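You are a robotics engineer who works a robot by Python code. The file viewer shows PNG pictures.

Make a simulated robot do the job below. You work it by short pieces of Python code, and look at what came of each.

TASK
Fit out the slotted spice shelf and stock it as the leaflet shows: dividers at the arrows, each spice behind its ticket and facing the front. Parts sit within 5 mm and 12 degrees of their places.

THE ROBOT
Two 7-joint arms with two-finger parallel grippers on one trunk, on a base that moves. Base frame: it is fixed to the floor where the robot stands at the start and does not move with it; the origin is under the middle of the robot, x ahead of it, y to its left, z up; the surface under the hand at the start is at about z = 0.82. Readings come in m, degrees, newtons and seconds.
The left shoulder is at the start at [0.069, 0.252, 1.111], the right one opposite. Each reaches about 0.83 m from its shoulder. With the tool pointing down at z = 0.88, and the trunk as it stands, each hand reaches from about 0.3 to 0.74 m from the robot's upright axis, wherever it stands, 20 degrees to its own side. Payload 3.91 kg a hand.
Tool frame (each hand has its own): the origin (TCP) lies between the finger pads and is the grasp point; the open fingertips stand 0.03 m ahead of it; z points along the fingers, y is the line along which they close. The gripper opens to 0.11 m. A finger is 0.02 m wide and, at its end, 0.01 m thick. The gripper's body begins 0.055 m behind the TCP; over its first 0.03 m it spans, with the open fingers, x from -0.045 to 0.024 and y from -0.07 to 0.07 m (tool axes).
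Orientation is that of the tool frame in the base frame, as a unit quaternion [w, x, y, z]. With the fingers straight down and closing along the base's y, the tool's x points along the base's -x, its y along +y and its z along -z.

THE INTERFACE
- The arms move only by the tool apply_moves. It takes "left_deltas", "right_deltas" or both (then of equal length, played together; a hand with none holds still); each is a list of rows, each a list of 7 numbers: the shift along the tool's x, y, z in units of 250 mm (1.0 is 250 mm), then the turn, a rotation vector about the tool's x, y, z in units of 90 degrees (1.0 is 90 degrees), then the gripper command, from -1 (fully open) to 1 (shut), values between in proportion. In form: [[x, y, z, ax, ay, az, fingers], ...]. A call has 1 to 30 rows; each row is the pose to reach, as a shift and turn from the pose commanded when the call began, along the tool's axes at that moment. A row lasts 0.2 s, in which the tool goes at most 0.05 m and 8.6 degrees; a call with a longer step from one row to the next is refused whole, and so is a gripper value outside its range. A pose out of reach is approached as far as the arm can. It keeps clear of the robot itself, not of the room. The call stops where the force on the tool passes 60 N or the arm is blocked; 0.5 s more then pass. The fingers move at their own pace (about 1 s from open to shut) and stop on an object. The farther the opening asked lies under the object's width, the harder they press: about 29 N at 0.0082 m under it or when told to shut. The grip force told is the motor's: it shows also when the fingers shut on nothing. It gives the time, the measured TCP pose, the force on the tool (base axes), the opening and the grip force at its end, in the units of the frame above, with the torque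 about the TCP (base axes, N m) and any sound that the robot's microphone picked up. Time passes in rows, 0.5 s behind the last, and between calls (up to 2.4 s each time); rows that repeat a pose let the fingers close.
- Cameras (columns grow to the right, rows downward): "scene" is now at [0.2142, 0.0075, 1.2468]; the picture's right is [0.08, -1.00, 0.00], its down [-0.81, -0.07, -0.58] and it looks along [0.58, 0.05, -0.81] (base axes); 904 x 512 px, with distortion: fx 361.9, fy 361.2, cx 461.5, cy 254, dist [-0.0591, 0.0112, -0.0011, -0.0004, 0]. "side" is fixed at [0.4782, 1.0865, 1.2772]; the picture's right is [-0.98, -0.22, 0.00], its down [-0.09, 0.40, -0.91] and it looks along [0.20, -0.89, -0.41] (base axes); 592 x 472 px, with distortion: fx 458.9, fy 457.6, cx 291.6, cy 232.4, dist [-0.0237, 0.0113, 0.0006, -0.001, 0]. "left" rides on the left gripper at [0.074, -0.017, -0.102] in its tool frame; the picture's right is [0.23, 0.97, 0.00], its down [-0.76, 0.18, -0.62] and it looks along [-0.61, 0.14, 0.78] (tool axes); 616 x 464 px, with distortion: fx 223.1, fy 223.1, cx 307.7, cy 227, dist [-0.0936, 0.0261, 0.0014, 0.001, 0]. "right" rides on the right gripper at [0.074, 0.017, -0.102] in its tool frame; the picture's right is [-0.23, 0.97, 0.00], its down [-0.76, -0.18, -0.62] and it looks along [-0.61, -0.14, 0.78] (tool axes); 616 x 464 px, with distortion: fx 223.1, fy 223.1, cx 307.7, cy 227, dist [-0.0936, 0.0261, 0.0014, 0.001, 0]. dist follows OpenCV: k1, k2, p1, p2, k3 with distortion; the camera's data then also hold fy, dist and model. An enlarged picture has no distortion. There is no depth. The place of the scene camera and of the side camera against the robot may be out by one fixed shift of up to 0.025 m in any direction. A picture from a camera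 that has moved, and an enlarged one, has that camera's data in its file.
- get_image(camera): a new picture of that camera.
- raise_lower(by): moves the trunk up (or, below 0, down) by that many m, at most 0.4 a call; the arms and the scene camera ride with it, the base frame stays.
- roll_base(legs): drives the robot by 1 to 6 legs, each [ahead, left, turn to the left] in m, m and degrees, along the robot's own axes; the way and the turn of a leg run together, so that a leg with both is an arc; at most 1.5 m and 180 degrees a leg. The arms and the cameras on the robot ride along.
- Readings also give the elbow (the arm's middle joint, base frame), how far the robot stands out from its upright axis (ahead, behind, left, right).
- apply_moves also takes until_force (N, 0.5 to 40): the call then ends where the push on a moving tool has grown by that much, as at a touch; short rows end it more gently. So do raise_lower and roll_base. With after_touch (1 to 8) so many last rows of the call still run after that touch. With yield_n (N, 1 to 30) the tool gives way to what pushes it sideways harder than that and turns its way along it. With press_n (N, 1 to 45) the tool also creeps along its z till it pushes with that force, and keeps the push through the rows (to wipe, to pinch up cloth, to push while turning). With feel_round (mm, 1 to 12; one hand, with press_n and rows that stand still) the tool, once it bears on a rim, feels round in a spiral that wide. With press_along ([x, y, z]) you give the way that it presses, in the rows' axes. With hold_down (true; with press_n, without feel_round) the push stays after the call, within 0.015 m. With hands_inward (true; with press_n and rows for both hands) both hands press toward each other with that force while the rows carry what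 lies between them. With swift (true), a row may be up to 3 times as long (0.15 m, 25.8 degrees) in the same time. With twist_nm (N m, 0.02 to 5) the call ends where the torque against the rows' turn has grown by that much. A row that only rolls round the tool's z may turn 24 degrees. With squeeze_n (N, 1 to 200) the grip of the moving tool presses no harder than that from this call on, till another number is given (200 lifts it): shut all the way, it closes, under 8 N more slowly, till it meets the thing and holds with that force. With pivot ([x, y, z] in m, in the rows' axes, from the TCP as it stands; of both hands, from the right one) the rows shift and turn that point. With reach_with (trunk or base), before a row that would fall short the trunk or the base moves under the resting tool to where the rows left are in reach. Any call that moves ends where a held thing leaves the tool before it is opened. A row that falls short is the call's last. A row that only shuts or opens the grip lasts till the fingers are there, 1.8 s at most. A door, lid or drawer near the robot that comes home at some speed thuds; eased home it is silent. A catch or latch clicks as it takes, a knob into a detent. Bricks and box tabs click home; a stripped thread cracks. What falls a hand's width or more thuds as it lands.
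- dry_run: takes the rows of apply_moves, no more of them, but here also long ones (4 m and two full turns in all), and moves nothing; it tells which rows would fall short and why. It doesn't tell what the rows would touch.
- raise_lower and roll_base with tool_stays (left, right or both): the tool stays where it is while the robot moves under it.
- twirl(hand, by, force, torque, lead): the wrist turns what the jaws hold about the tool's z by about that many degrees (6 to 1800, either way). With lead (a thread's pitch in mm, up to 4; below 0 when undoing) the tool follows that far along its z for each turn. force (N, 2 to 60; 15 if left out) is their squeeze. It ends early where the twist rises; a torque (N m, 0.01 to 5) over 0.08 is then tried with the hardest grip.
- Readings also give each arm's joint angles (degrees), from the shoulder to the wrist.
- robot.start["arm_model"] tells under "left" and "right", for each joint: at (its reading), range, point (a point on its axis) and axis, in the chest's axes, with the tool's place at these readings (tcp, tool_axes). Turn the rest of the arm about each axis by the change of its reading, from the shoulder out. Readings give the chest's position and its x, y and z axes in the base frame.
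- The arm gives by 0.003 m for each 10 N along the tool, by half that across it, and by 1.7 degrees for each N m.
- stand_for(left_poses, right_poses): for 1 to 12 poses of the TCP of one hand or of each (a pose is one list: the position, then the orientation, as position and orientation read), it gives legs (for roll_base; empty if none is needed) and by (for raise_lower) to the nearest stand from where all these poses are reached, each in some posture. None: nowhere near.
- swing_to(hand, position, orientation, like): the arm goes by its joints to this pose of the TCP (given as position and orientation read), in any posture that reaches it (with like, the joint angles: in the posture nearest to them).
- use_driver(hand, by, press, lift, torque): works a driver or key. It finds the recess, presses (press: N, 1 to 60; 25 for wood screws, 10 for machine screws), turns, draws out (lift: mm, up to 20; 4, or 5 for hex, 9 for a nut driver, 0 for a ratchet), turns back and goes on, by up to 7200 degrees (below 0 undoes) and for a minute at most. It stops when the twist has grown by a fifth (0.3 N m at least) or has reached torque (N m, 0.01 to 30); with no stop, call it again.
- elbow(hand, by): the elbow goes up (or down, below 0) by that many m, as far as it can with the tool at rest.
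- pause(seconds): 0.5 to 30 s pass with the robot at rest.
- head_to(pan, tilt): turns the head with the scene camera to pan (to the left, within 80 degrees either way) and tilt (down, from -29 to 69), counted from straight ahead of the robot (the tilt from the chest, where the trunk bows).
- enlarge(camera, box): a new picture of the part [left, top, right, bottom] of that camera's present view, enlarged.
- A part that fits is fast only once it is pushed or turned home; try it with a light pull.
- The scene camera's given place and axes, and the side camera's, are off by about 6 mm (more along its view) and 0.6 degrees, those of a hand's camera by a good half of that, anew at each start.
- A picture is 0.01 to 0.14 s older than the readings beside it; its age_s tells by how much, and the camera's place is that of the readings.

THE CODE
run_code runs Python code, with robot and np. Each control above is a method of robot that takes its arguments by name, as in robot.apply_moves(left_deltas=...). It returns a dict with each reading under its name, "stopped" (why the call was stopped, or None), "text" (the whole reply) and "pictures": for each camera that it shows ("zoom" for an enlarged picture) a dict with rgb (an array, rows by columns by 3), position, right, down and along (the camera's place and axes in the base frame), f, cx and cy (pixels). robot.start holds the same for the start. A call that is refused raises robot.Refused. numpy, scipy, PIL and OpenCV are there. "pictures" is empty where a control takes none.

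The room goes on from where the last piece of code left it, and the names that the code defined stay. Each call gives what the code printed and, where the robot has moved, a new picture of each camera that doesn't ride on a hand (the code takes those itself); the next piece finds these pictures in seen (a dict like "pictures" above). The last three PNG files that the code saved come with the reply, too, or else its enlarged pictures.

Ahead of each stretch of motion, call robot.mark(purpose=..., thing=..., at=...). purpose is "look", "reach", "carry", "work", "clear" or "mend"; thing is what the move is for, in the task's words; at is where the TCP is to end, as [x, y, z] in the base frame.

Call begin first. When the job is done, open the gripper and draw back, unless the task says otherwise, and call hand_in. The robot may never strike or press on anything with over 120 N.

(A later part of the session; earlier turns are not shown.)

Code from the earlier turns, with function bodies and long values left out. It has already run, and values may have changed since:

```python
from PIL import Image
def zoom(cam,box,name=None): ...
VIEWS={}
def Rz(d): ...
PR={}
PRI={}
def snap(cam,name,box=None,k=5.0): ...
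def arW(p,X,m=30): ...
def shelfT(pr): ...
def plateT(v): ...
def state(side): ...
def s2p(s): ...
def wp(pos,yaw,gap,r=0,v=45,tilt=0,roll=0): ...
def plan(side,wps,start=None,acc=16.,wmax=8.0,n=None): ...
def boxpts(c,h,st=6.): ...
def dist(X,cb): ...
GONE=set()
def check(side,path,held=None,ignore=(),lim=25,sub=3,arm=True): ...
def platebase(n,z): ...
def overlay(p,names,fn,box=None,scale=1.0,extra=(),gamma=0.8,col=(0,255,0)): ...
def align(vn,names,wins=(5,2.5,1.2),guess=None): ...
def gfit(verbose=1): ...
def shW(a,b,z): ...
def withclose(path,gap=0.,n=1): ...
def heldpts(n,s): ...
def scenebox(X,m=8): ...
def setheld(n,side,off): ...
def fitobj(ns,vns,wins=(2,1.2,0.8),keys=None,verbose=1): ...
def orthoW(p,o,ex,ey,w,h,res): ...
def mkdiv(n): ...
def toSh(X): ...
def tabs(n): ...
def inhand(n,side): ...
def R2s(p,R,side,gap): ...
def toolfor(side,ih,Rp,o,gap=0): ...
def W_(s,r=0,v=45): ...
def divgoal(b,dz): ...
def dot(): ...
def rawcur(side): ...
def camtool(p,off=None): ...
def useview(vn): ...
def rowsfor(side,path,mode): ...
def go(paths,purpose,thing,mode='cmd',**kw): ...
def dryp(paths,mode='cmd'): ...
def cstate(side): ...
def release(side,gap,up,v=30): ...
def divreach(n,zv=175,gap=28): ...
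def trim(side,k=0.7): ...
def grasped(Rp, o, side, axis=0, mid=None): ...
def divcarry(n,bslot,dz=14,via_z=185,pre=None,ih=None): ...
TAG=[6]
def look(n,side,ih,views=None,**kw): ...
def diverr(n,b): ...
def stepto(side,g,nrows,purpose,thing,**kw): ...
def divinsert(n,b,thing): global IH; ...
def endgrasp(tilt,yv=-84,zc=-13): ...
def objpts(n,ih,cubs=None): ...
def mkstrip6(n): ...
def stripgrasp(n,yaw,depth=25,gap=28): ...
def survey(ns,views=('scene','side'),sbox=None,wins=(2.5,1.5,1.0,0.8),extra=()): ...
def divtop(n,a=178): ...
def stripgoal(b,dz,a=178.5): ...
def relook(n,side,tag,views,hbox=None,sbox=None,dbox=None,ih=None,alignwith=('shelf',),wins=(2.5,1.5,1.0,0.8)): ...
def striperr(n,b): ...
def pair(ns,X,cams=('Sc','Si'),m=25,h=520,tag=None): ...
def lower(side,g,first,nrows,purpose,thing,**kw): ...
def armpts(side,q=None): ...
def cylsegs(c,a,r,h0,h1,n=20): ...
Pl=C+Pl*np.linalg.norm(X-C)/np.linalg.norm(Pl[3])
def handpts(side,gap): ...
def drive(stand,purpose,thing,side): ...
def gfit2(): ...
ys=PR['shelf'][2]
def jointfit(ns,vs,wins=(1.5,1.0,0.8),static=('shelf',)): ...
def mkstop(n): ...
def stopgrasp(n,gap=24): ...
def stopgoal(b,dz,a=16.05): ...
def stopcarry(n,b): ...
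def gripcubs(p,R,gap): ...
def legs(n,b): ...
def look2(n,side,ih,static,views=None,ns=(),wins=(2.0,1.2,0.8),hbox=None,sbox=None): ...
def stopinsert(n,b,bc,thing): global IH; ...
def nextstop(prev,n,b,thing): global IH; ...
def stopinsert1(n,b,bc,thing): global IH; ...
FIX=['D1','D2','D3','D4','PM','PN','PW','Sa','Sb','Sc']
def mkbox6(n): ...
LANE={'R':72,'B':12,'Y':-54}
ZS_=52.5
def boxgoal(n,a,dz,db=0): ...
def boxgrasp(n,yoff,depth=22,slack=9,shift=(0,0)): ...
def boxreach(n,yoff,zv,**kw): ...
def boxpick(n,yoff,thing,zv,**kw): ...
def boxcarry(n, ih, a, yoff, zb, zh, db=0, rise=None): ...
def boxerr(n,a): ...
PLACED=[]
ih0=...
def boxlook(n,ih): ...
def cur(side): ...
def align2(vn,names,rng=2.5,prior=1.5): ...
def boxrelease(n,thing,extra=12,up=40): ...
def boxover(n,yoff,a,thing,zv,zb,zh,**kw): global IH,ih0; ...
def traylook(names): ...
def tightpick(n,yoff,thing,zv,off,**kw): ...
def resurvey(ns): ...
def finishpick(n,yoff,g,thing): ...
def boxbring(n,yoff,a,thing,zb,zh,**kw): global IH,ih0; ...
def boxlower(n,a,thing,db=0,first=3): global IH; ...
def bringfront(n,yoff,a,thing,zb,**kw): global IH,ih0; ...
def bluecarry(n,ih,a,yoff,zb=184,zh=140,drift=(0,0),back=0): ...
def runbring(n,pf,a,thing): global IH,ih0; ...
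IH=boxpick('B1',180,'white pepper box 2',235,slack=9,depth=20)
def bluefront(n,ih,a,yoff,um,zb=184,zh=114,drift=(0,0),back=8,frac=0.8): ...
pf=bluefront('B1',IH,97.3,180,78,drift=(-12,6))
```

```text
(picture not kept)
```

```python
IH=boxpick('B3',0,'white pepper box 3',245,slack=10,depth=20)
v=resurvey(['B1','B2']); fitobj(['Sc'],[v],wins=(1.2,0.8),verbose=0); print('stop',np.round(legs('Sc',12),1).tolist())
s=cstate('right'); gp=toolfor('right',IH,*boxgoal('B3',45-6,114-ZS_-PR['z0'][0]),gap=s[6]); gp[3]+=360*np.round((0-gp[3])/360); zt=gp[2]+70
u=s.copy(); u[2]+=40; m=np.array([60,-200,zt,55,0,0,s[6]]); m2=np.array([30,-70,zt,8,0,0,s[6]]); c=gp.copy(); c[2]=zt; c[0]=30; e=c.copy(); e[1]-=20; d=c.copy(); d[2]-=16
pf=plan('right',[W_(u,r=15),W_(m,r=40),W_(m2,r=25),W_(e),W_(c,r=10,v=14),W_(d,v=10),W_(gp,v=28)],start=s,wmax=8.4); pc_=pf.copy(); pc_[:,6]+=5.5; check('right',pc_[1:],held=(objpts('B3',IH),0),lim=22); print(len(pf))
if len(pf)<=30: dryp({'right':pf})
dot()
```

```text
rows 12 clear: {('finger', 'B3'): (10.0, 12.0)}
  dry: every row is in reach
reach right t 244.8 stop: None at [ 122.7 -320.3  155.4] err [-1.5  1.2  0.4] rot-cmd [ 0.01 -0.23 -0.23] gap 59.1 grip 16.4 F [1.6 0.1 2.6] T [-0.02 -0.11 -0.02] q [ 131   63  -96  112   97  -93 -109]
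Sc56 offset [-0.02  0.01  0.13 -0.02  0.02  0.04] n 469 med 0.61
B1 [98.  -0.5] yaw 0.2
B2 [150.3   0.7] yaw 0.2
stop [[-2.3, 0.0, -9.3], [-2.1, 0.0, -9.5], [-0.9, -0.2, -9.4]]
  rows 27 clear: {('held', 'D3'): (8.9, 27.0), ('held', 'B1'): (9.4, 27.0), ('held', 'D2'): (9.4, 27.0), ('held', 'Y2'): (11.5, 25.0), ('held', 'R1'): (12.0, 27.0), ('held', 'R2'): (13.0, 27.0), ('held', 'Y1'): (15.3, 27.0), ('held', 'Sc'): (15.6, 27.0), ('held', 'Sb'): (19.4, 27.0), ('held', 'Sa'): (20.2, 27.0)}
28
  dry: every row is in reach
at 245 s; pictures: scene, side, dot.png
```

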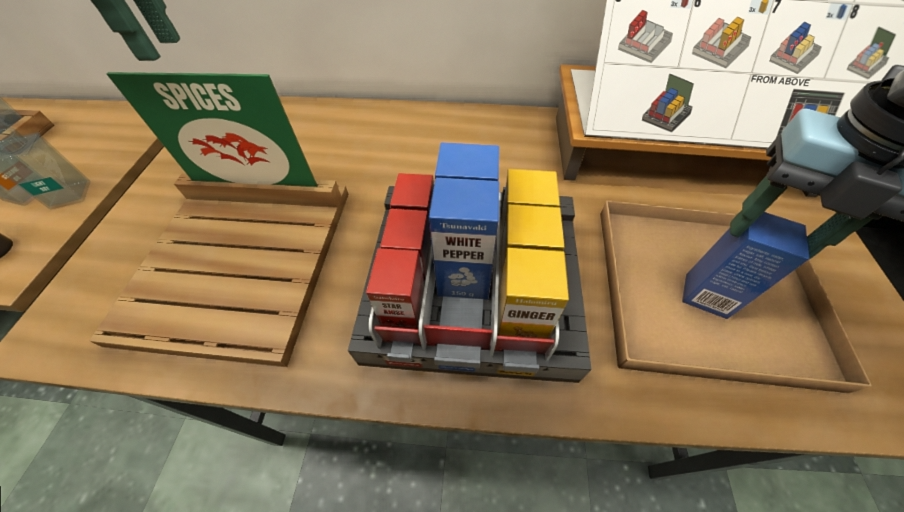

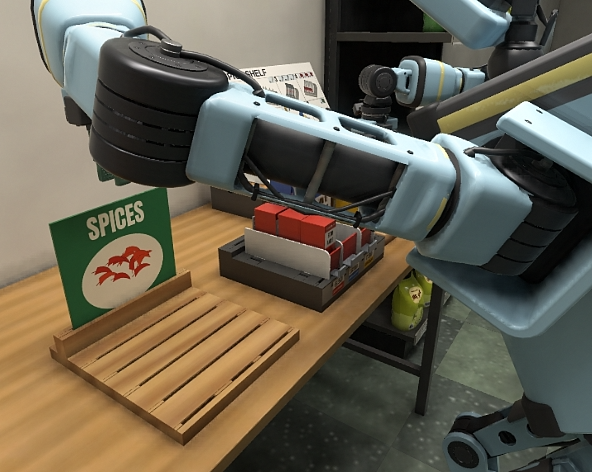

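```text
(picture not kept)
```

```python
if runbring('B3',pf,45,'white pepper box 3'):
    if boxlower('B3',45,'white pepper box 3',db=0,first=2): boxrelease('B3','white pepper box 3',extra=10)
dot()
```

```text
dry: every row is in reach
carry right t 251.7 stop: None at [ 42.    4.6 262.5] err [ 0.9 -1.1 -1.1] rot-cmd [0.23 0.16 0.04] gap 58.8 grip 16.7 F [-0.6 -0.4 -1.3] T [-0.01  0.01  0.  ] q [142  14 -86 105 115 -93  92]
Ri57 offset [-0.3  1.7  0.7] score 122 med 0.65
Sc57 offset [ 0.29  0.18  0.17 -0.03  0.06 -0.  ] n 596 med 0.64
{'Ri57': ([-0.2, 1.6, 0.7], 0.62), 'Sc57': ([0.1, 0.2, 0.1], 0.62)}
('bottom', [-4.6, -1.0, 58.0], 'top', [-3.2, -1.9, 58.0], 'yaw', 0.3) [-1.3 -0.2  1.4]
carry right t 255.2 stop: stopped in row 10 (right hand): the force on the tool changed by as much as was asked; the commanded pose now lies on the row's line, as far along as the tool got at [ 45.4   7.3 205.2] err [-0.4  1.3  2.4] rot-cmd [ 0.09  0.16 -0.14] gap 58.8 grip 16.8 F [ 1.1 -0.2 -0.2] T [ 0.05 -0.02 -0.01] q [137  14 -91 108 108 -88  95]
Ri58 offset [0.3 1.3 0. ] score 112 med 0.84
Sc58 offset [ 0.09 -0.04  0.09  0.01  0.02  0.01] n 531 med 0.61
{'Ri58': ([0.3, 1.2, 0.1], 0.69), 'Sc58': ([0.0, 0.0, 0.1], 0.57)}
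('bottom', [1.0, 0.1, 0.1], 'top', [0.5, 0.4, 0.1], 'yaw', -0.3)
  rows 4 clear: {('finger', 'B3'): (4.6, 1.0)}
clear right t 256.6 stop: None at [ 45.3   6.3 246. ] err [-1.  -0.1  0.8] rot-cmd [ 0.18  0.01 -0.07] gap 68.9 grip 0.1 F [0.3 0.1 0.2] T [-0.02  0.    0.01] q [140  14 -88 106 112 -92  94]
at 257 s; pictures: scene, side, dot.png
```

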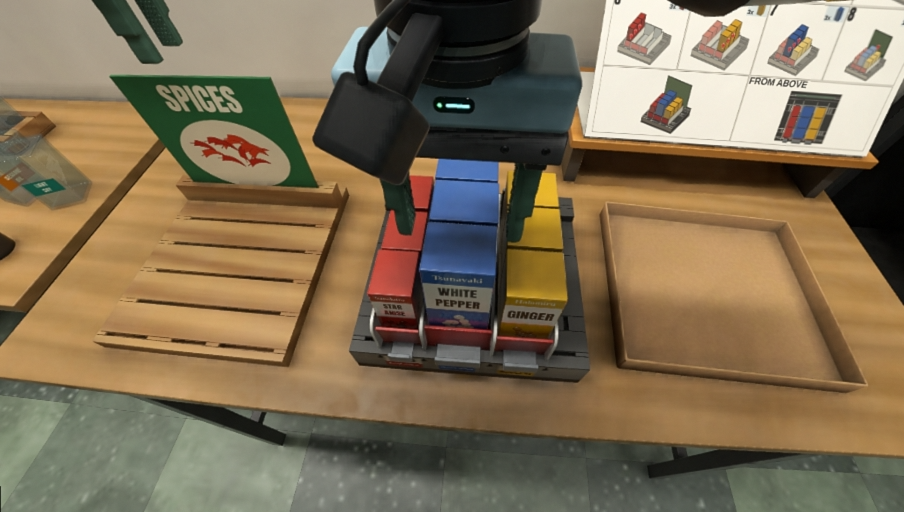

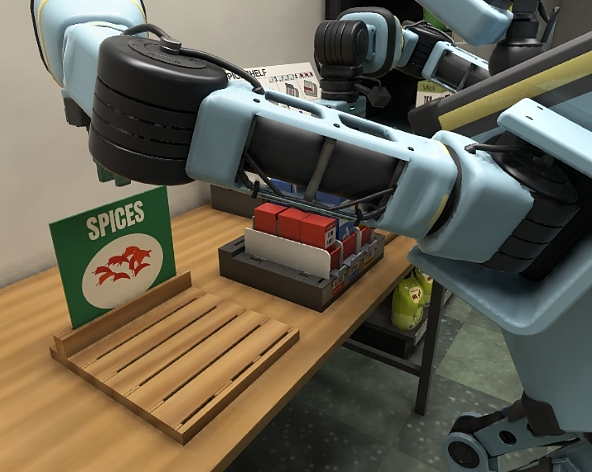

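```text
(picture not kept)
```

```python
s=cstate('right'); pa=plan('right',[W_(s+[0,-40,15,0,0,0,10],r=30),W_([70,-330,255,0,0,0,110])],start=s); check('right',pa,lim=20)
if dryp({'right':pa}): go({'right':pa},'clear','white pepper box 3')
TAG[0]+=1; vl='Le%d'%TAG[0]; snap('left',vl,[0,0,616,280],3.2); align2(vl,['sign','rack']); useview(vl); trim('left',0.4); print(state('left'),PR['sign'])
p=VIEWS['S1']; im1=orthoW(p,shW(232,125,61.9),-shelfT(PR)[0][:,1],-shelfT(PR)[0][:,0],250,22,0.2)
p=VIEWS['R1v']; im2=orthoW(p,shW(232,125,61.9),-shelfT(PR)[0][:,1],-shelfT(PR)[0][:,0],250,22,0.2)
p=VIEWS['L1']; im3=orthoW(p,shW(232,125,61.9),-shelfT(PR)[0][:,1],-shelfT(PR)[0][:,0],250,22,0.2)
im=np.vstack([im1,im2,im3]); im=(255*(im/255.)**0.6).astype(np.uint8); Image.fromarray(im).save('a1.png')
for x in (im1,im2,im3): print(np.round(x[20:85,700:900].mean((1,2))).astype(int).tolist())
```

```text
rows 10 clear: {}
  dry: every row is in reach
clear right t 259.0 stop: None at [  69.3 -330.1  254.1] err [-0.7 -0.1 -0.9] rot-cmd [0.09 0.03 0.17] gap 109.3 grip 0.0 F [0.2 0.1 0.3] T [ 0.02  0.02 -0.01] q [ 138   67  -85  117  108 -106   53]
Le59 offset [ 0.1 -0.4 -0.1] score 50 med 0.38
[230.8517 332.2953 285.6317  89.6739   0.0912   0.2359  28.    ] [242.6058 331.7083 224.5266  -0.5866  -0.8145   0.0209]
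[75, 75, 75, 75, 75, 74, 74, 74, 75, 76, 77, 74, 65, 55, 49, 48, 49, 50, 50, 49, 48, 48, 49, 46, 37, 26, 17, 14, 14, 14, 14, 14, 14, 14, 14, 14, 14, 14, 14, 14, 14, 15, 14, 12, 9, 12, 26, 49, 70, 80, 80, 75, 73, 73, 74, 74, 74, 74, 74, 74, 74, 74, 74, 73, 73]
[86, 86, 86, 86, 86, 86, 87, 88, 89, 88, 85, 79, 70, 61, 53, 47, 45, 45, 46, 46, 44, 40, 33, 27, 21, 18, 16, 16, 17, 18, 18, 18, 18, 18, 18, 18, 18, 18, 18, 17, 16, 14, 14, 17, 25, 37, 53, 68, 80, 87, 90, 89, 88, 86, 85, 85, 85, 86, 86, 86, 86, 86, 86, 86, 86]
[72, 72, 72, 72, 72, 72, 72, 72, 73, 75, 75, 72, 65, 56, 46, 40, 37, 38, 39, 39, 36, 31, 24, 19, 17, 17, 17, 18, 18, 19, 19, 19, 19, 19, 19, 19, 19, 19, 19, 20, 19, 19, 17, 17, 20, 27, 38, 52, 63, 71, 73, 73, 71, 70, 70, 70, 70, 70, 70, 70, 70, 70, 70, 70, 70]
at 259 s; pictures: scene, side, a1.png
```

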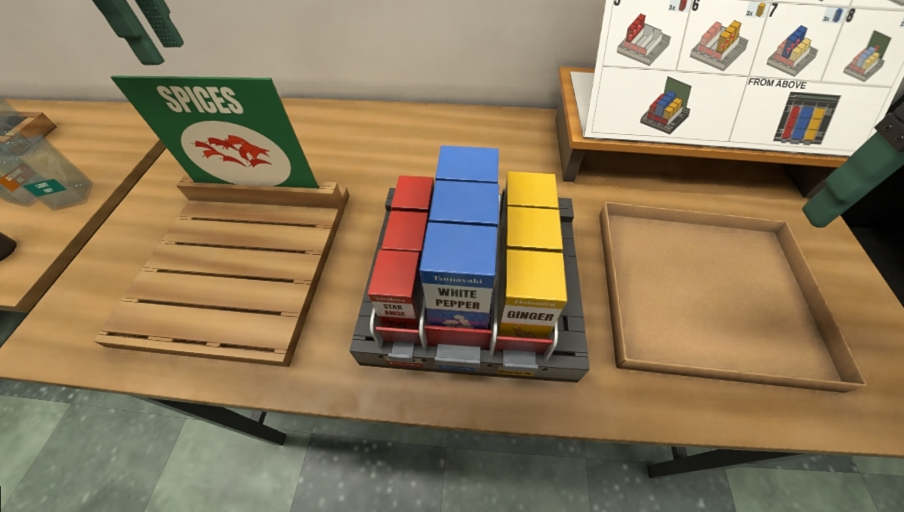

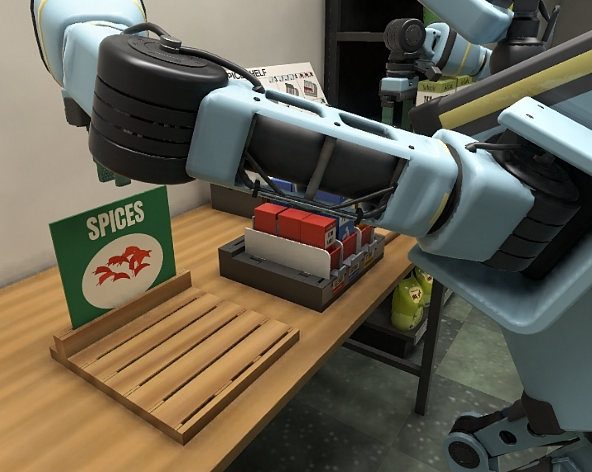

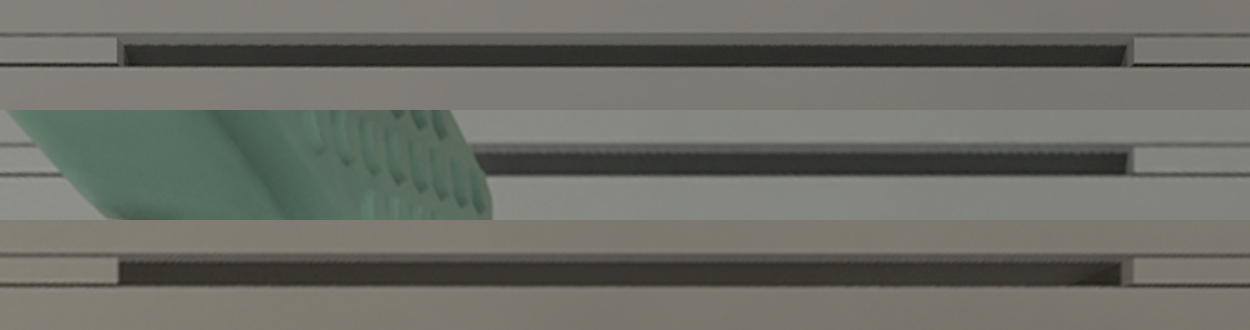

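```python
PR['slots'][9]=225.5
b=platebase('sign',40); g=np.array([b[0]-0.8,b[1],PR['sign'][2]-2,90+ys,0,0,26]); s=cstate('left')
pb=plan('left',[W_(g+[0,0,45,0,0,0,0],r=10),W_(g,v=22)],start=s); check('left',pb,lim=20)
go({'left':withclose(pb)},'reach','sign'); trim('left',0.4); GONE.add('sign')
IH=grasped(*plateT(PR['sign']),'left'); HP=objpts('sign',IH); print(np.round(IH[1],1))
def signgoal(dz): return Rz(PR['shelf'][2]),shW(222.05,0,61.9+PR['dsign'][2]+dz)
s=cstate('left'); gp=toolfor('left',IH,*signgoal(10)); gp[3]+=360*np.round((90-gp[3])/360)
a=s.copy(); a[2]+=42; u=s.copy(); u[2]=gp[2]+16; u[1]-=10; m=gp.copy(); m[2]+=16; m[1]+=70; m[0]+=10; c=gp.copy(); c[2]+=16
pf=plan('left',[W_(a,r=8,v=18),W_(u,r=20),W_(m,r=40),W_(c,r=12),W_(gp,v=12)],start=s); check('left',pf[3:],held=(HP,4),lim=30); dryp({'left':pf}); dot()
```

```text
rows 4 clear: {('finger', 'sign'): (9.2, 2.0)}
reach left t 260.9 stop: None at [244.8 331.9 221.7] err [ 0.4  0.1 -0.9] rot-cmd [-0.09 -0.27  0.21] gap 3.5 grip 28.7 F [ 0.2 -0.3 -1.1] T [ 0.01 -0.04 -0.03] q [136  45 -99  77 -79  96 -58]
[ 0.2  0.  -2.9]
  rows 10 clear: {('held', 'shelf'): (10.0, 10.0), ('held', 'D3'): (21.2, 10.0), ('held', 'D1'): (22.3, 10.0), ('held', 'D2'): (22.4, 10.0), ('held', 'D4'): (22.7, 10.0)}
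  dry: every row is in reach
at 261 s; pictures: scene, side, dot.png
```

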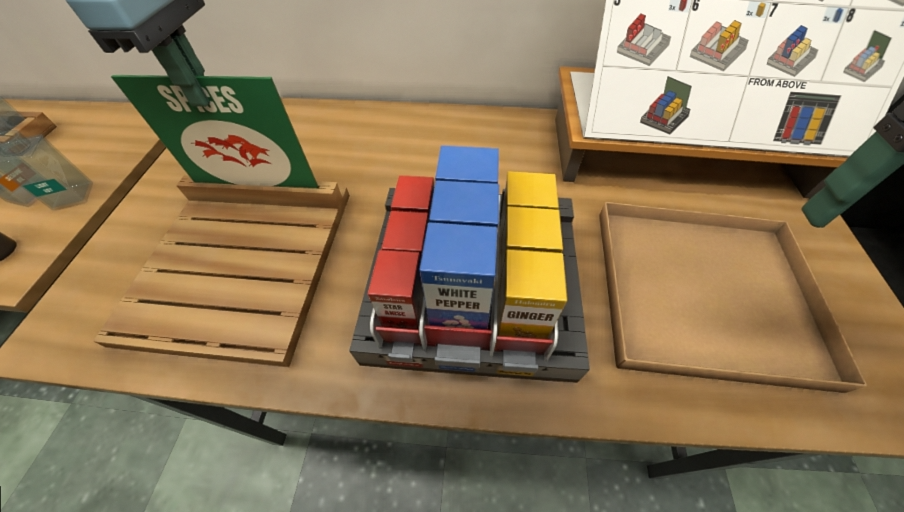

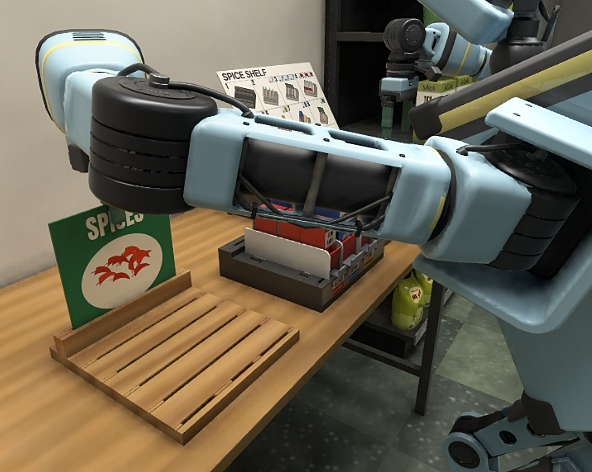

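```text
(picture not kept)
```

```python
gp=toolfor('left',IH,*signgoal(24)); gp[3]+=360*np.round((90-gp[3])/360)
a=s.copy(); a[2]+=58; u=s.copy(); u[2]=gp[2]+16; u[1]-=6; m=gp.copy(); m[2]+=16; m[1]+=70; m[0]+=10; c=gp.copy(); c[2]+=16
pf=plan('left',[W_(a,r=5,v=20),W_(u,r=18),W_(m,r=40),W_(c,r=12),W_(gp,v=12)],start=s)
if dryp({'left':pf}):
    go({'left':pf},'carry','sign'); trim('left',0.3); ih0=IH
    TAG[0]+=1; vs=[c+str(TAG[0]) for c in('Le','Sc','Si')]; setheld('sign','left',IH)
    snap('left',vs[0],[0,0,616,260],3.2); snap('scene',vs[1],[340,20,620,390],5.0); snap('side',vs[2],[190,110,390,300],5.0)
    align2(vs[0],['shelf']+FIX+PLACED); useview(vs[0]); setheld('sign','left',IH); align(vs[1],['shelf']+FIX+PLACED,wins=(1.5,1.2))
    pair(['sign'],[shW(222,115,50),shW(222,-115,50),shW(222,115,300),shW(222,-115,300)],cams=('Sc','Si','Le'),h=420)
```

```text
dry: every row is in reach
carry left t 264.1 stop: None at [222.9  -9.8 289.6] err [ 0.7 -2.  -0.1] rot-cmd [ 0.07 -0.09  0.23] gap 3.5 grip 28.8 F [ 0.6 -0.3 -1.1] T [ 0.02  0.01 -0.01] q [140   1 -93  57 -70 100 -33]
Le60 offset [1.1 0.9 0.3] score 187 med 0.46
Sc60 offset [ 0.34  0.27  0.15 -0.03  0.06 -0.  ] n 883 med 0.57
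at 264 s; pictures: scene, side, a1.png
```

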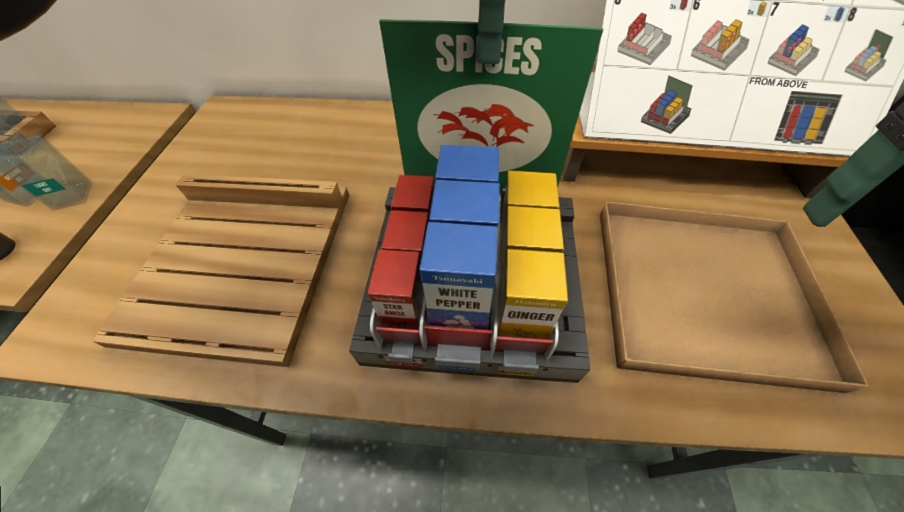

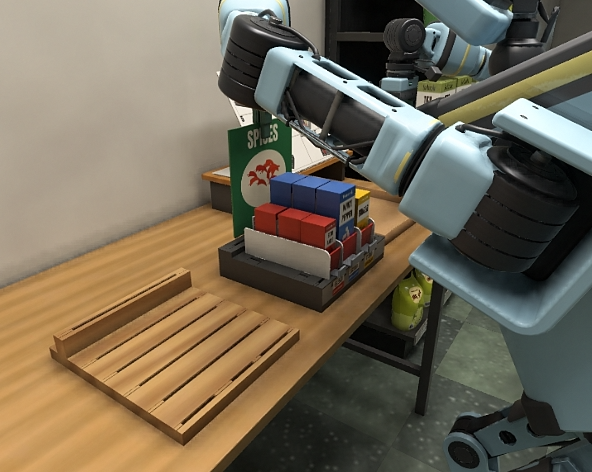

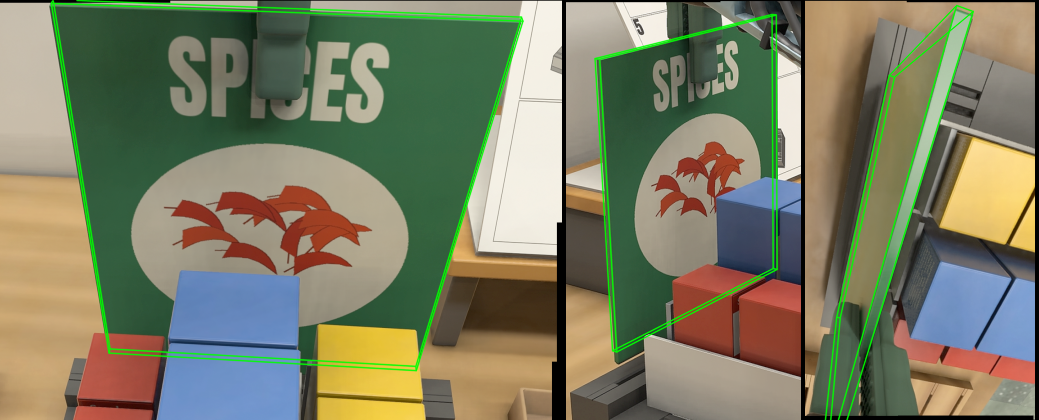

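```python
PR['dsign'][2]=213; PRI['dsign'][0][:]=[200,4,213]; PRI['dsign'][1][:]=[.3,.2,5]
fitobj(['sign'],vs,wins=(3.5,2,1.2,0.8),keys=['sign','dsign'])
STA=['shelf']+FIX+PLACED
jointfit(['sign'],vs,wins=(1.0,0.8),static=STA); useview(vs[0]); IH=inhand('sign','left')
def signerr():
    R,o=plateT(PR['sign']); h=PR['dsign'][2]
    return np.round(toSh([o+R@[0,100,-h],o+R@[0,-100,-h],o])-[[222.05,100,61.9],[222.05,-100,61.9],[222.05,0,61.9+h]],1)
print(signerr().tolist(),np.round(IH[1],1))
p=VIEWS[vs[2]]; overlay(p,['sign'],'a1.png',box=arW(p,[shW(240,130,50),shW(200,40,50),shW(222,100,110)],15),scale=1.5,gamma=0.7);
```

```text
sign [222.78  -8.59 292.27   0.02  -0.27   0.04] +- [0.16 0.18 0.12 0.09 0.08 0.08]
dsign [200.15   4.02 213.92] +- [0.19 0.15 0.66]
{'Le60': (24, 1.51), 'Sc60': (48, 0.62), 'Si60': (55, 0.58)}
{'Le60': ([0.7, 1.4, -0.8], 0.67), 'Sc60': ([0.2, 0.2, 0.1], 0.54), 'Si60': ([0.0, 0.0, 0.0], 0.65)}
[[0.3, -0.4, 14.9], [1.7, -0.4, 14.9], [0.4, -0.4, 14.9]] [-0.   0.5 -3.7]
at 264 s; pictures: a1.png
```

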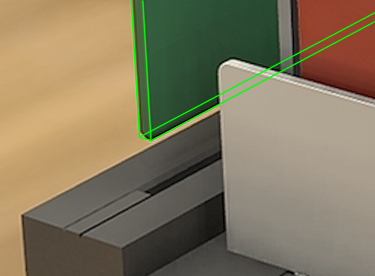

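```python
def signlook():
    global IH
    TAG[0]+=1; vs=[c+str(TAG[0]) for c in('Le','Sc','Si')]; setheld('sign','left',IH)
    snap('left',vs[0],[0,0,616,260],3.2); snap('scene',vs[1],[340,20,620,390],5.0); snap('side',vs[2],[190,110,390,300],5.0)
    align2(vs[0],STA); useview(vs[0]); setheld('sign','left',IH); align(vs[1],STA,wins=(1.5,1.2))
    jointfit(['sign'],vs,wins=(2,1.0,0.8),static=STA); useview(vs[0]); IH=inhand('sign','left'); e=signerr(); print(e.tolist()); return e
stepto('left',toolfor('left',IH,*signgoal(2.8)),2,'carry','sign',until_force=4); e=signlook()
if np.abs(e[:2,0]).max()<1.0 and abs(e[0,1])<1.0:
    s=state('left'); g=s.copy(); g[0]-=0.6*e[:2,0].mean(); g[1]-=0.6*e[0,1]; g[2]-=e[:2,2].mean()+46
    lower('left',g,1.5,8,'work','sign',until_force=6); e=signlook()
dot()
```

```text
carry left t 265.1 stop: None at [222.9  -7.7 277.9] err [0.2 0.3 1.4] rot-cmd [-0.07  0.14  0.09] gap 3.5 grip 29.2 F [ 0.3  0.4 -0.9] T [-0.    0.01  0.04] q [140   2 -94  59 -70  98 -33]
Le61 offset [ 1.6  0.6 -0.6] score 201 med 0.39
Sc61 offset [ 0.29  0.23  0.13 -0.04  0.06  0.  ] n 885 med 0.58
{'Le61': ([1.3, 0.7, -1.1], 0.57), 'Sc61': ([0.2, 0.1, 0.1], 0.55), 'Si61': ([0.0, 0.0, 0.0], 0.61)}
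[[-0.7, 1.4, 3.0], [-1.1, 1.4, 3.0], [0.7, 1.4, 3.0]]
at 265 s; pictures: scene, side, dot.png
```

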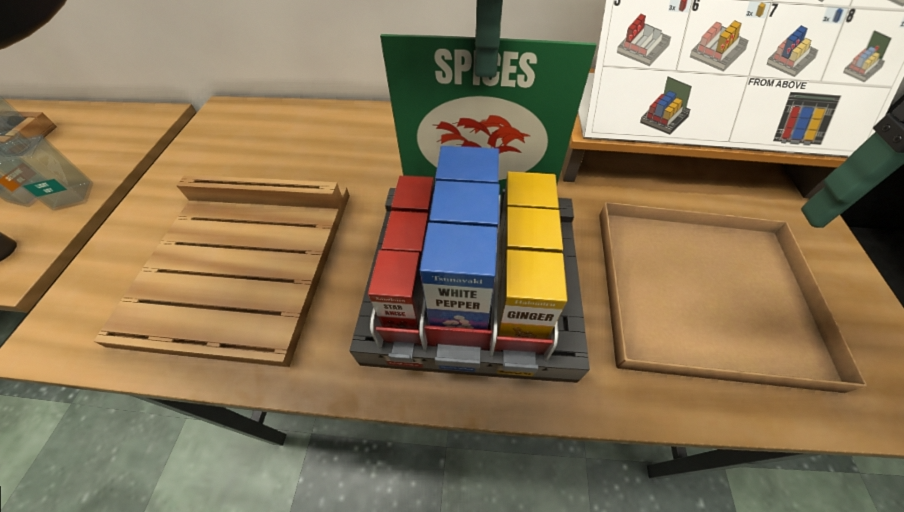

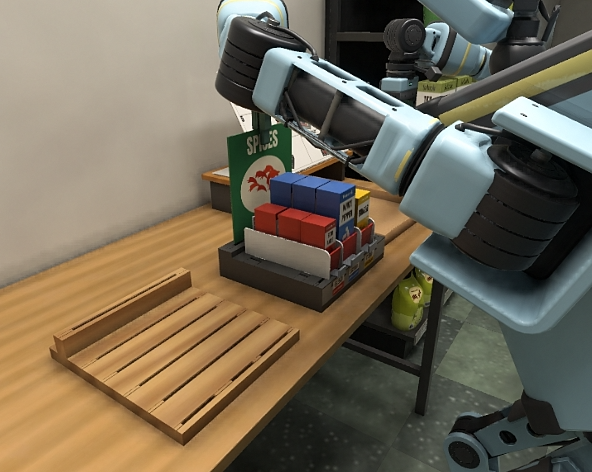

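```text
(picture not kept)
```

```python
s=state('left'); g=s.copy(); g[0]+=0.7; g[1]-=1.0; g[2]-=3+48
lower('left',g,0.8,8,'work','sign',until_force=6); e=signlook(); dot()
```

```text
work left t 267.3 stop: stopped in row 7 (left hand): the force on the tool changed by as much as was asked; the commanded pose now lies on the row's line, as far along as the tool got at [222.5  -9.1 251.4] err [-1.5 -1.4 25.5] rot-cmd [0.06 0.05 0.11] gap 3.5 grip 29.0 F [1.1 0.2 0.1] T [-0.   -0.1   0.02] q [138   3 -95  61 -71  95 -32]
Le62 offset [ 1.9 -0.4 -0.9] score 171 med 0.81
Sc62 offset [ 0.32  0.26  0.11 -0.04  0.04 -0.  ] n 883 med 0.55
{'Le62': ([1.8, -0.4, -0.9], 0.84), 'Sc62': ([0.2, 0.2, 0.1], 0.51), 'Si62': ([0.0, 0.0, 0.0], 0.61)}
[[0.1, -0.7, -23.2], [-0.2, -0.7, -23.2], [1.0, -0.7, -23.2]]
at 267 s; pictures: scene, side, dot.png
```

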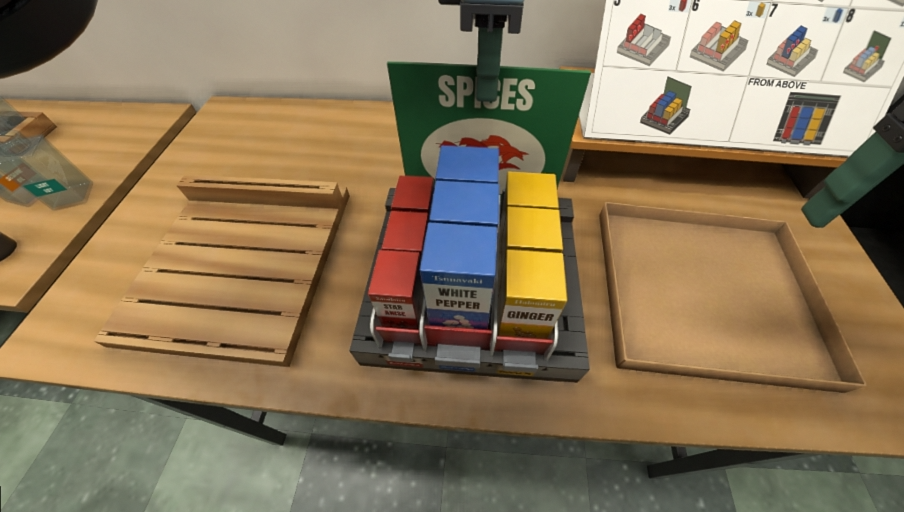

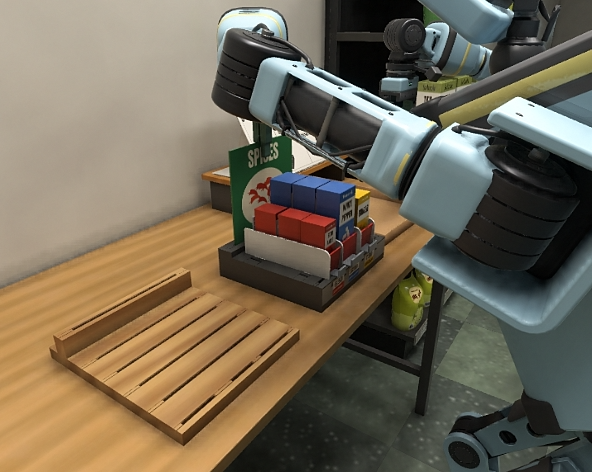

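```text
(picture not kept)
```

```python
p=VIEWS['Sc22'] if False else VIEWS['S1']
ex=(Pl[1]-Pl[0])/np.linalg.norm(Pl[1]-Pl[0]); ey=(Pl[3]-Pl[0])/np.linalg.norm(Pl[3]-Pl[0])
im=orthoW(p,Pl[0]+ex*65+ey*205,ex,ey,90,90,0.1); Image.fromarray((255*(im/255.)**0.7).astype(np.uint8)).save('a1.png')
```

```text
at 267 s; pictures: a1.png
```

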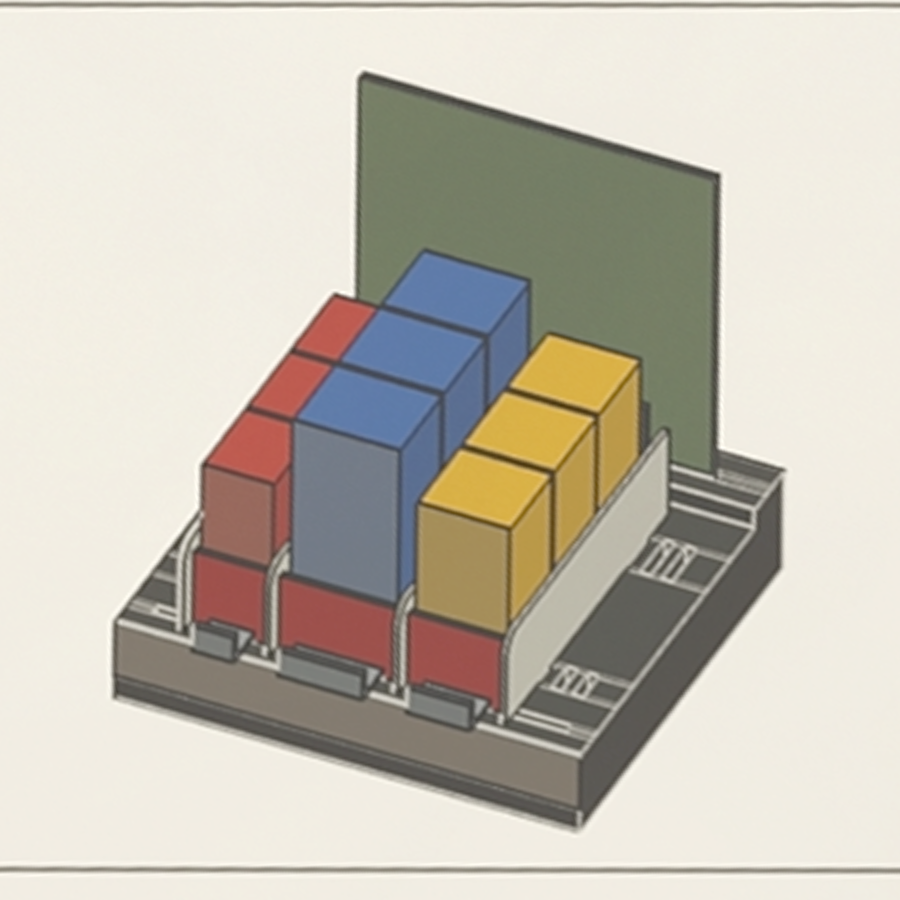

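```python
GONE.discard('sign')
print(cstate('left'), state('left'))
s=cstate('left'); a=s.copy(); a[6]=24; b=a.copy(); b[2]+=55; c=np.array([130,280,320,60,0,0,110.])
pa=np.vstack([a,plan('left',[W_(b,r=20,v=30),W_(c)],start=a)])
np.set_printoptions(precision=1,suppress=True,linewidth=150)
print(pa)
check('left',pa[1:])
print(dryp({'left':pa}))
dot()
```

```text
[223.4494  -8.8737 250.5144  89.1089   0.1012  -0.1394   0.    ] [223.4494  -8.8737 250.5144  89.1802   0.1459  -0.3203   0.    ]
[[223.4  -8.9 250.5  89.1   0.1  -0.1  24. ]
 [223.4  -8.9 261.3  89.1   0.1  -0.1  24. ]
 [223.4  -8.9 285.6  89.1   0.1  -0.1  24. ]
 [216.8  11.8 306.6  87.    0.1  -0.1  30.2]
 [203.8  51.9 308.6  83.    0.1  -0.1  42.1]
 [190.8  92.  310.6  78.9   0.1  -0.1  54. ]
 [177.9 132.  312.6  74.9   0.1  -0.1  65.9]
 [164.9 172.1 314.6  70.9   0.   -0.1  77.9]
 [151.9 212.2 316.6  66.8   0.   -0.   89.8]
 [140.4 248.  318.4  63.2   0.   -0.  100.5]
 [133.  270.6 319.5  60.9   0.   -0.  107.2]
 [130.  280.  320.   60.    0.    0.  110. ]]
  rows 11 clear: {('finger', 'sign'): (9.6, 1.0)}
  dry: every row is in reach
True
at 267 s; pictures: scene, side, dot.png
```

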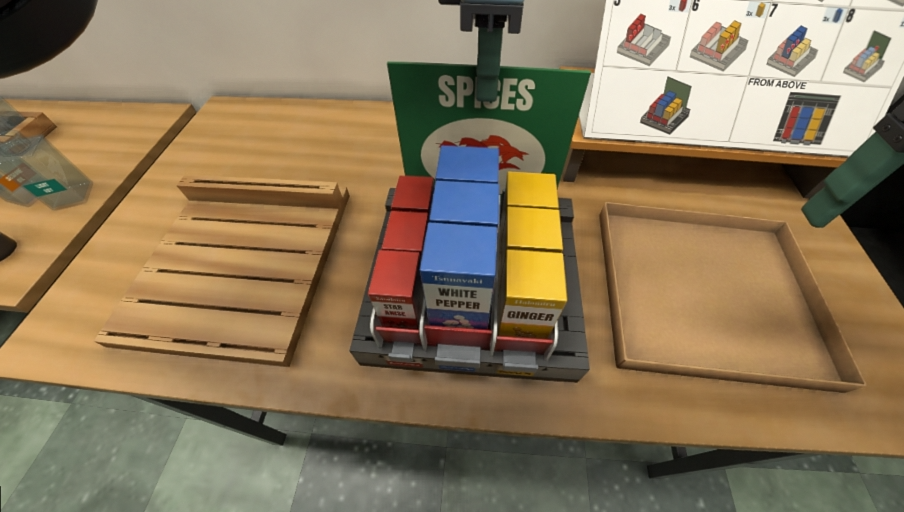

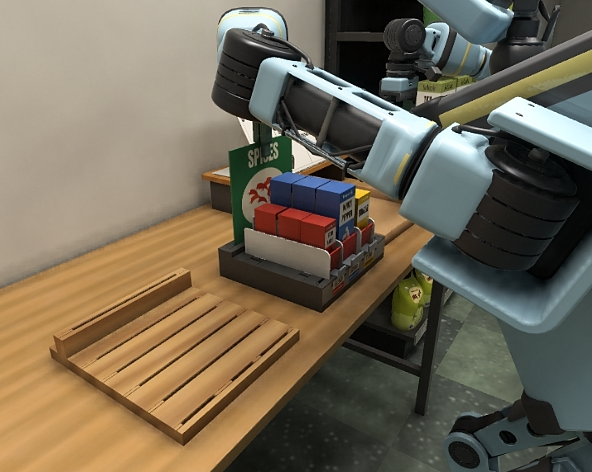

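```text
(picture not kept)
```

```python
trim('left',0.3)
s=cstate('left'); a=s.copy(); a[6]=24; b=a.copy(); b[2]+=58; c=np.array([135,240,322,65,0,0,110.])
pa=np.vstack([a,plan('left',[W_(b,r=20,v=30),W_(c)],start=a)])
check('left',pa[1:])
if dryp({'left':pa}):
    r=go({'left':pa},'clear','sign')
    print(r['text'])
dot()
```

```text
rows 10 clear: {('finger', 'sign'): (9.7, 1.3)}
  dry: every row is in reach
clear left t 270.2 stop: None at [132.4 240.  324.8] err [-2.6 -0.   2.8] rot-cmd [ 0.1  0.2 -0.1] gap 109.9 grip 0.1 F [-0.5 -0.1  0.7] T [0. 0. 0.] q [146  46 -89  99 -67 107 -58]
t: 270.2
left_position: [0.7387, 0.4543, 1.1441]
left_orientation: [0.0, -0.37, 0.929, 0.0]
left_ft_force: [-0.5, 0.1, 0.7]
left_ft_torque: [0.02, 0.01, 0.0]
left_finger_gap: 0.1099
left_grasp_force: 0.1
left_joint angles: [145.7, 45.5, -88.6, 98.6, -67.3, 107.2, -58.0]
left_elbow: [0.6559, 0.736, 1.2348]
right_position: [0.468, -0.0516, 1.0759]
right_orientation: [0.001, 0.188, 0.982, 0.0]
right_ft_force: [-0.1, -0.1, 0.4]
right_ft_torque: [0.01, 0.01, 0.0]
right_finger_gap: 0.1093
right_grasp_force: 0.2
right_joint angles: [138.1, 67.1, -85.2, 117.4, 107.6, -106.3, 52.9]
right_elbow: [0.2045, -0.1796, 1.1734]
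left joints allow a turn about the tool's z of: [110.0, -240.0]
trunk travel left (down, up): [-0.381, 0.133]
robot x, y, heading: [0.2069, 0.4066, -21.9]
stands out: [0.544, 0.298, 0.536, 0.616]
chest position: [0.2539, 0.39, 1.1256]
chest axes: [[0.8151, -0.3267, -0.4783], [0.3721, 0.9282, 0.0001], [0.444, -0.178, 0.8782]]
head pan, tilt: [4.7, 54.5]
at 270 s; pictures: scene, side, dot.png
```

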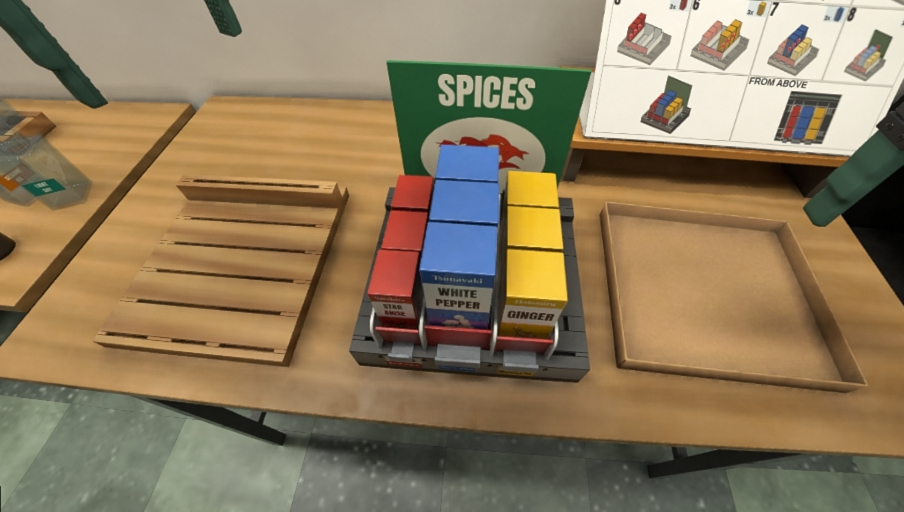

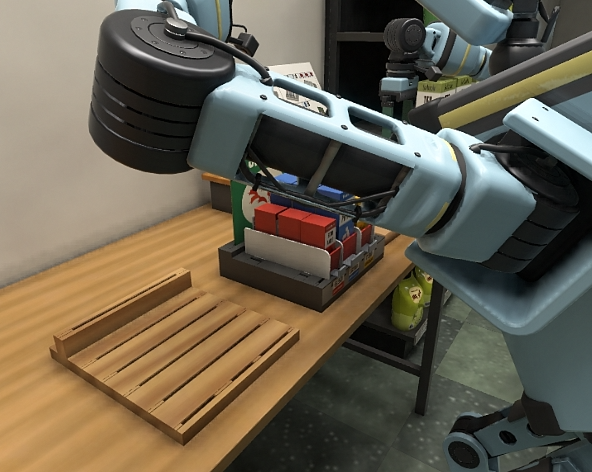

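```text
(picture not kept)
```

```python
print(PLACED)
from PIL import Image
z1=robot.enlarge(camera='scene',box=[320,40,640,400])['pictures']['zoom']['rgb']
z2=robot.enlarge(camera='scene',box=[580,0,904,160])['pictures']['zoom']['rgb']
z3=robot.enlarge(camera='side',box=[205,160,405,325])['pictures']['zoom']['rgb']
for n,z in (('f1',z1),('f2',z2),('f3',z3)): Image.fromarray(z).save(n+'.png'); print(z.shape)
```

```text
['R3', 'R1', 'R2', 'Y3', 'Y1', 'Y2', 'B2', 'B1', 'B3']
(513, 904, 3)
(513, 904, 3)
(476, 592, 3)
at 270 s; pictures: f1.png, f2.png, f3.png
```

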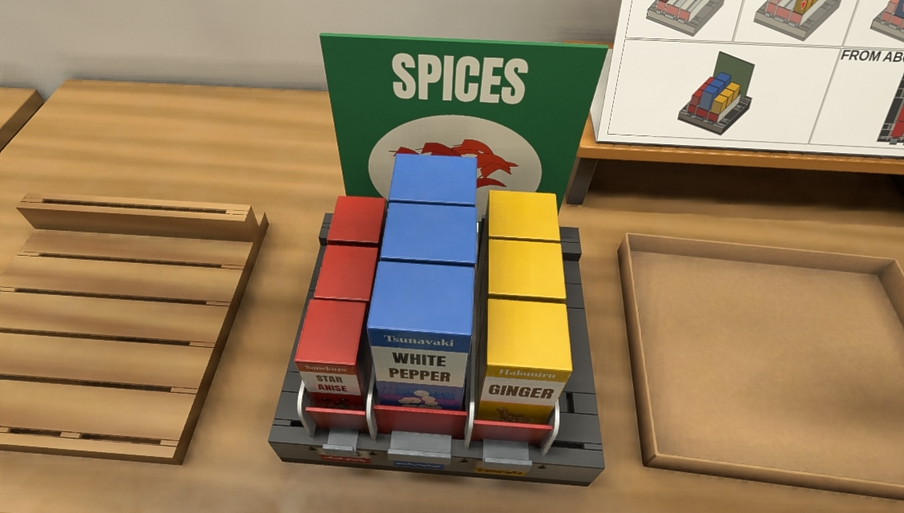

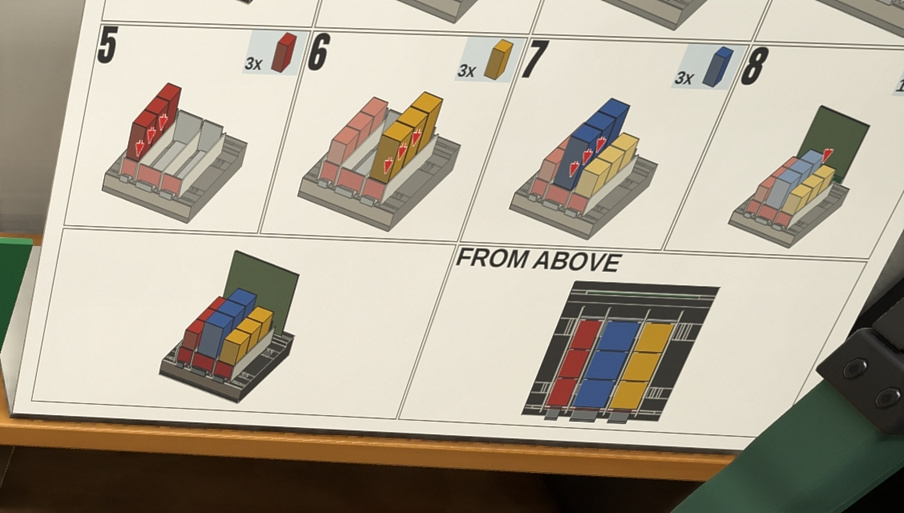

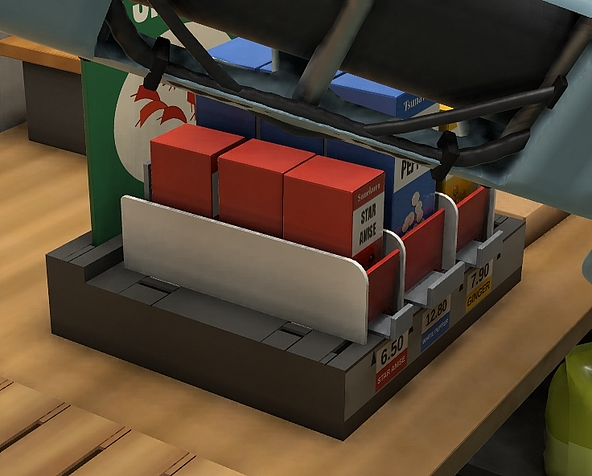

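```python
v=resurvey(PLACED)
TAG[0]+=1; vs=[c+str(TAG[0]) for c in('Le','Sc')]
snap('scene',vs[1],[340,20,620,390],5.0)
align(vs[1],STA,wins=(1.5,1.2))
pl=robot.get_image(camera='left')['pictures']['left']
Image.fromarray(pl['rgb']).save('l.png')
print(PR['sign'],PRI['sign'])
print(signerr())
for n in ('Sb','Sc','Sa'): print(n,PR[n],np.round(legs(n,LANE[{'Sb':'R','Sc':'B','Sa':'Y'}[n]]),1).tolist())
```

```text
Sc63 offset [ 0.1  0.2  0.3 -0.   0.   0. ] n 431 med 0.62
R3 [150.6   0.8] yaw 0.2
R1 [45.1  1.5] yaw -0.2
R2 [96.2 -0.3] yaw 0.1
Y3 [150.3  -1.2] yaw 0.3
Y1 [98.  -1.3] yaw 0.2
Y2 [44.4 -0.9] yaw 0.1
B2 [150.4   0.6] yaw 0.2
B1 [98.1 -0.6] yaw 0.5
B3 [45.6  0.2] yaw -0.2
Sc64 offset [ 0.2  0.2  0.2 -0.   0.1  0. ] n 887 med 0.53
[223.2  -8.7 254.3  -0.7   0.3   0. ] (array([223.1,  -8.7, 254.1,  -0.6,   0.3,   0. ]), array([3., 3., 2., 2., 2., 2.]))
[[  0.1  -0.7 -23.2]
 [ -0.2  -0.7 -23.2]
 [  1.   -0.7 -23.2]]
Sb [11.1 65.7 97.  -0.6 -6.5  0.8] [[0.5, 0.4, -10.0], [0.6, 0.4, -10.6], [-5.8, -0.3, -10.7]]
Sc [15.5  5.8 98.3 -0.5  1.4  0.2] [[-2.3, 0.0, -9.3], [-2.1, 0.0, -9.5], [-0.9, -0.2, -9.4]]
Sa [ 10.2 -60.1  96.5  -0.6  -6.7  -1. ] [[1.0, -1.1, -11.3], [0.9, -1.1, -10.4], [-5.5, -0.2, -11.2]]
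at 270 s; pictures: l.png
```

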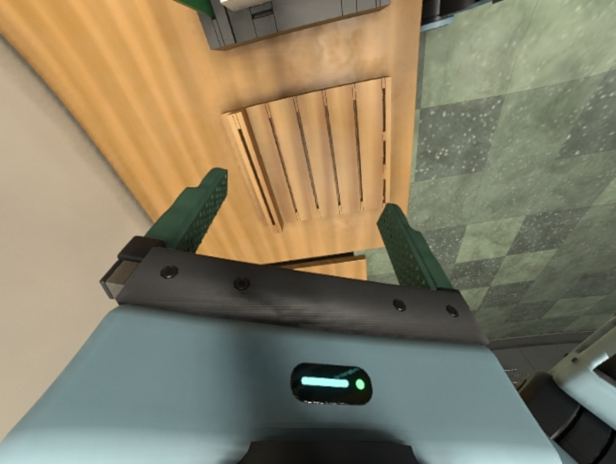

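```python
TAG[0]+=1; vs=[c+str(TAG[0]) for c in('Sc','Si')]
snap('scene',vs[0],[340,20,620,390],5.0); snap('side',vs[1],[205,150,405,325],5.0)
align(vs[0],STA,wins=(1.5,1.2))
jointfit(['sign'],[vs[0]],wins=(2,1.0,0.8),static=STA)
print(PR['sign'],signerr().tolist())
save={n:PR[n].copy() for n in ('Sa','Sb','Sc')}
jointfit(['Sa','Sb','Sc'],vs,wins=(1.0,0.8),static=[s for s in STA if s not in('Sa','Sb','Sc')])
for n in ('Sb','Sc','Sa'): print(n,PR[n],np.round(legs(n,LANE[{'Sb':'R','Sc':'B','Sa':'Y'}[n]]),1).tolist())
print(type(VIEWS[vs[0]]),VIEWS[vs[0]].keys())
p=zoom('side',[315,235,385,300]); Image.fromarray(p['rgb']).save('s1.png')
p=zoom('scene',[360,295,570,390]); Image.fromarray(p['rgb']).save('s2.png')
p=zoom('side',[210,170,290,270]); Image.fromarray(p['rgb']).save('s3.png')
```

```text
Sc65 offset [ 0.2  0.2  0.3 -0.   0.1  0. ] n 885 med 0.52
{'Sc65': ([0.1, 0.2, 0.2], 0.48)}
[223.4  -8.7 254.2  -0.6   0.2  -0. ] [[0.6, -0.7, -23.3], [0.4, -0.7, -23.3], [1.2, -0.7, -23.3]]
{'Sc65': ([0.1, 0.2, 0.2], 0.52), 'Si65': ([0.0, 0.0, 0.0], 0.53)}
Sb [11.1 65.6 97.1 -0.6 -6.7  1.2] [[0.6, 0.7, -9.7], [0.7, 0.7, -10.6], [-5.9, -0.5, -10.6]]
Sc [16.   5.6 97.1 -0.2  1.6  0.6] [[-2.2, 0.2, -10.1], [-1.8, 0.2, -10.8], [-0.4, -0.4, -10.5]]
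Sa [ 10.1 -60.2  96.6  -0.6  -6.6  -0.8] [[0.9, -1.0, -11.1], [0.8, -1.0, -10.3], [-5.6, -0.2, -11.1]]
<class 'dict'> dict_keys(['position', 'right', 'down', 'along', 'rgb', 'f', 'cx', 'cy', 'cam', 'valid', 'spread', 'tools', 'name', 'blur'])
at 270 s; pictures: s1.png, s2.png, s3.png
```

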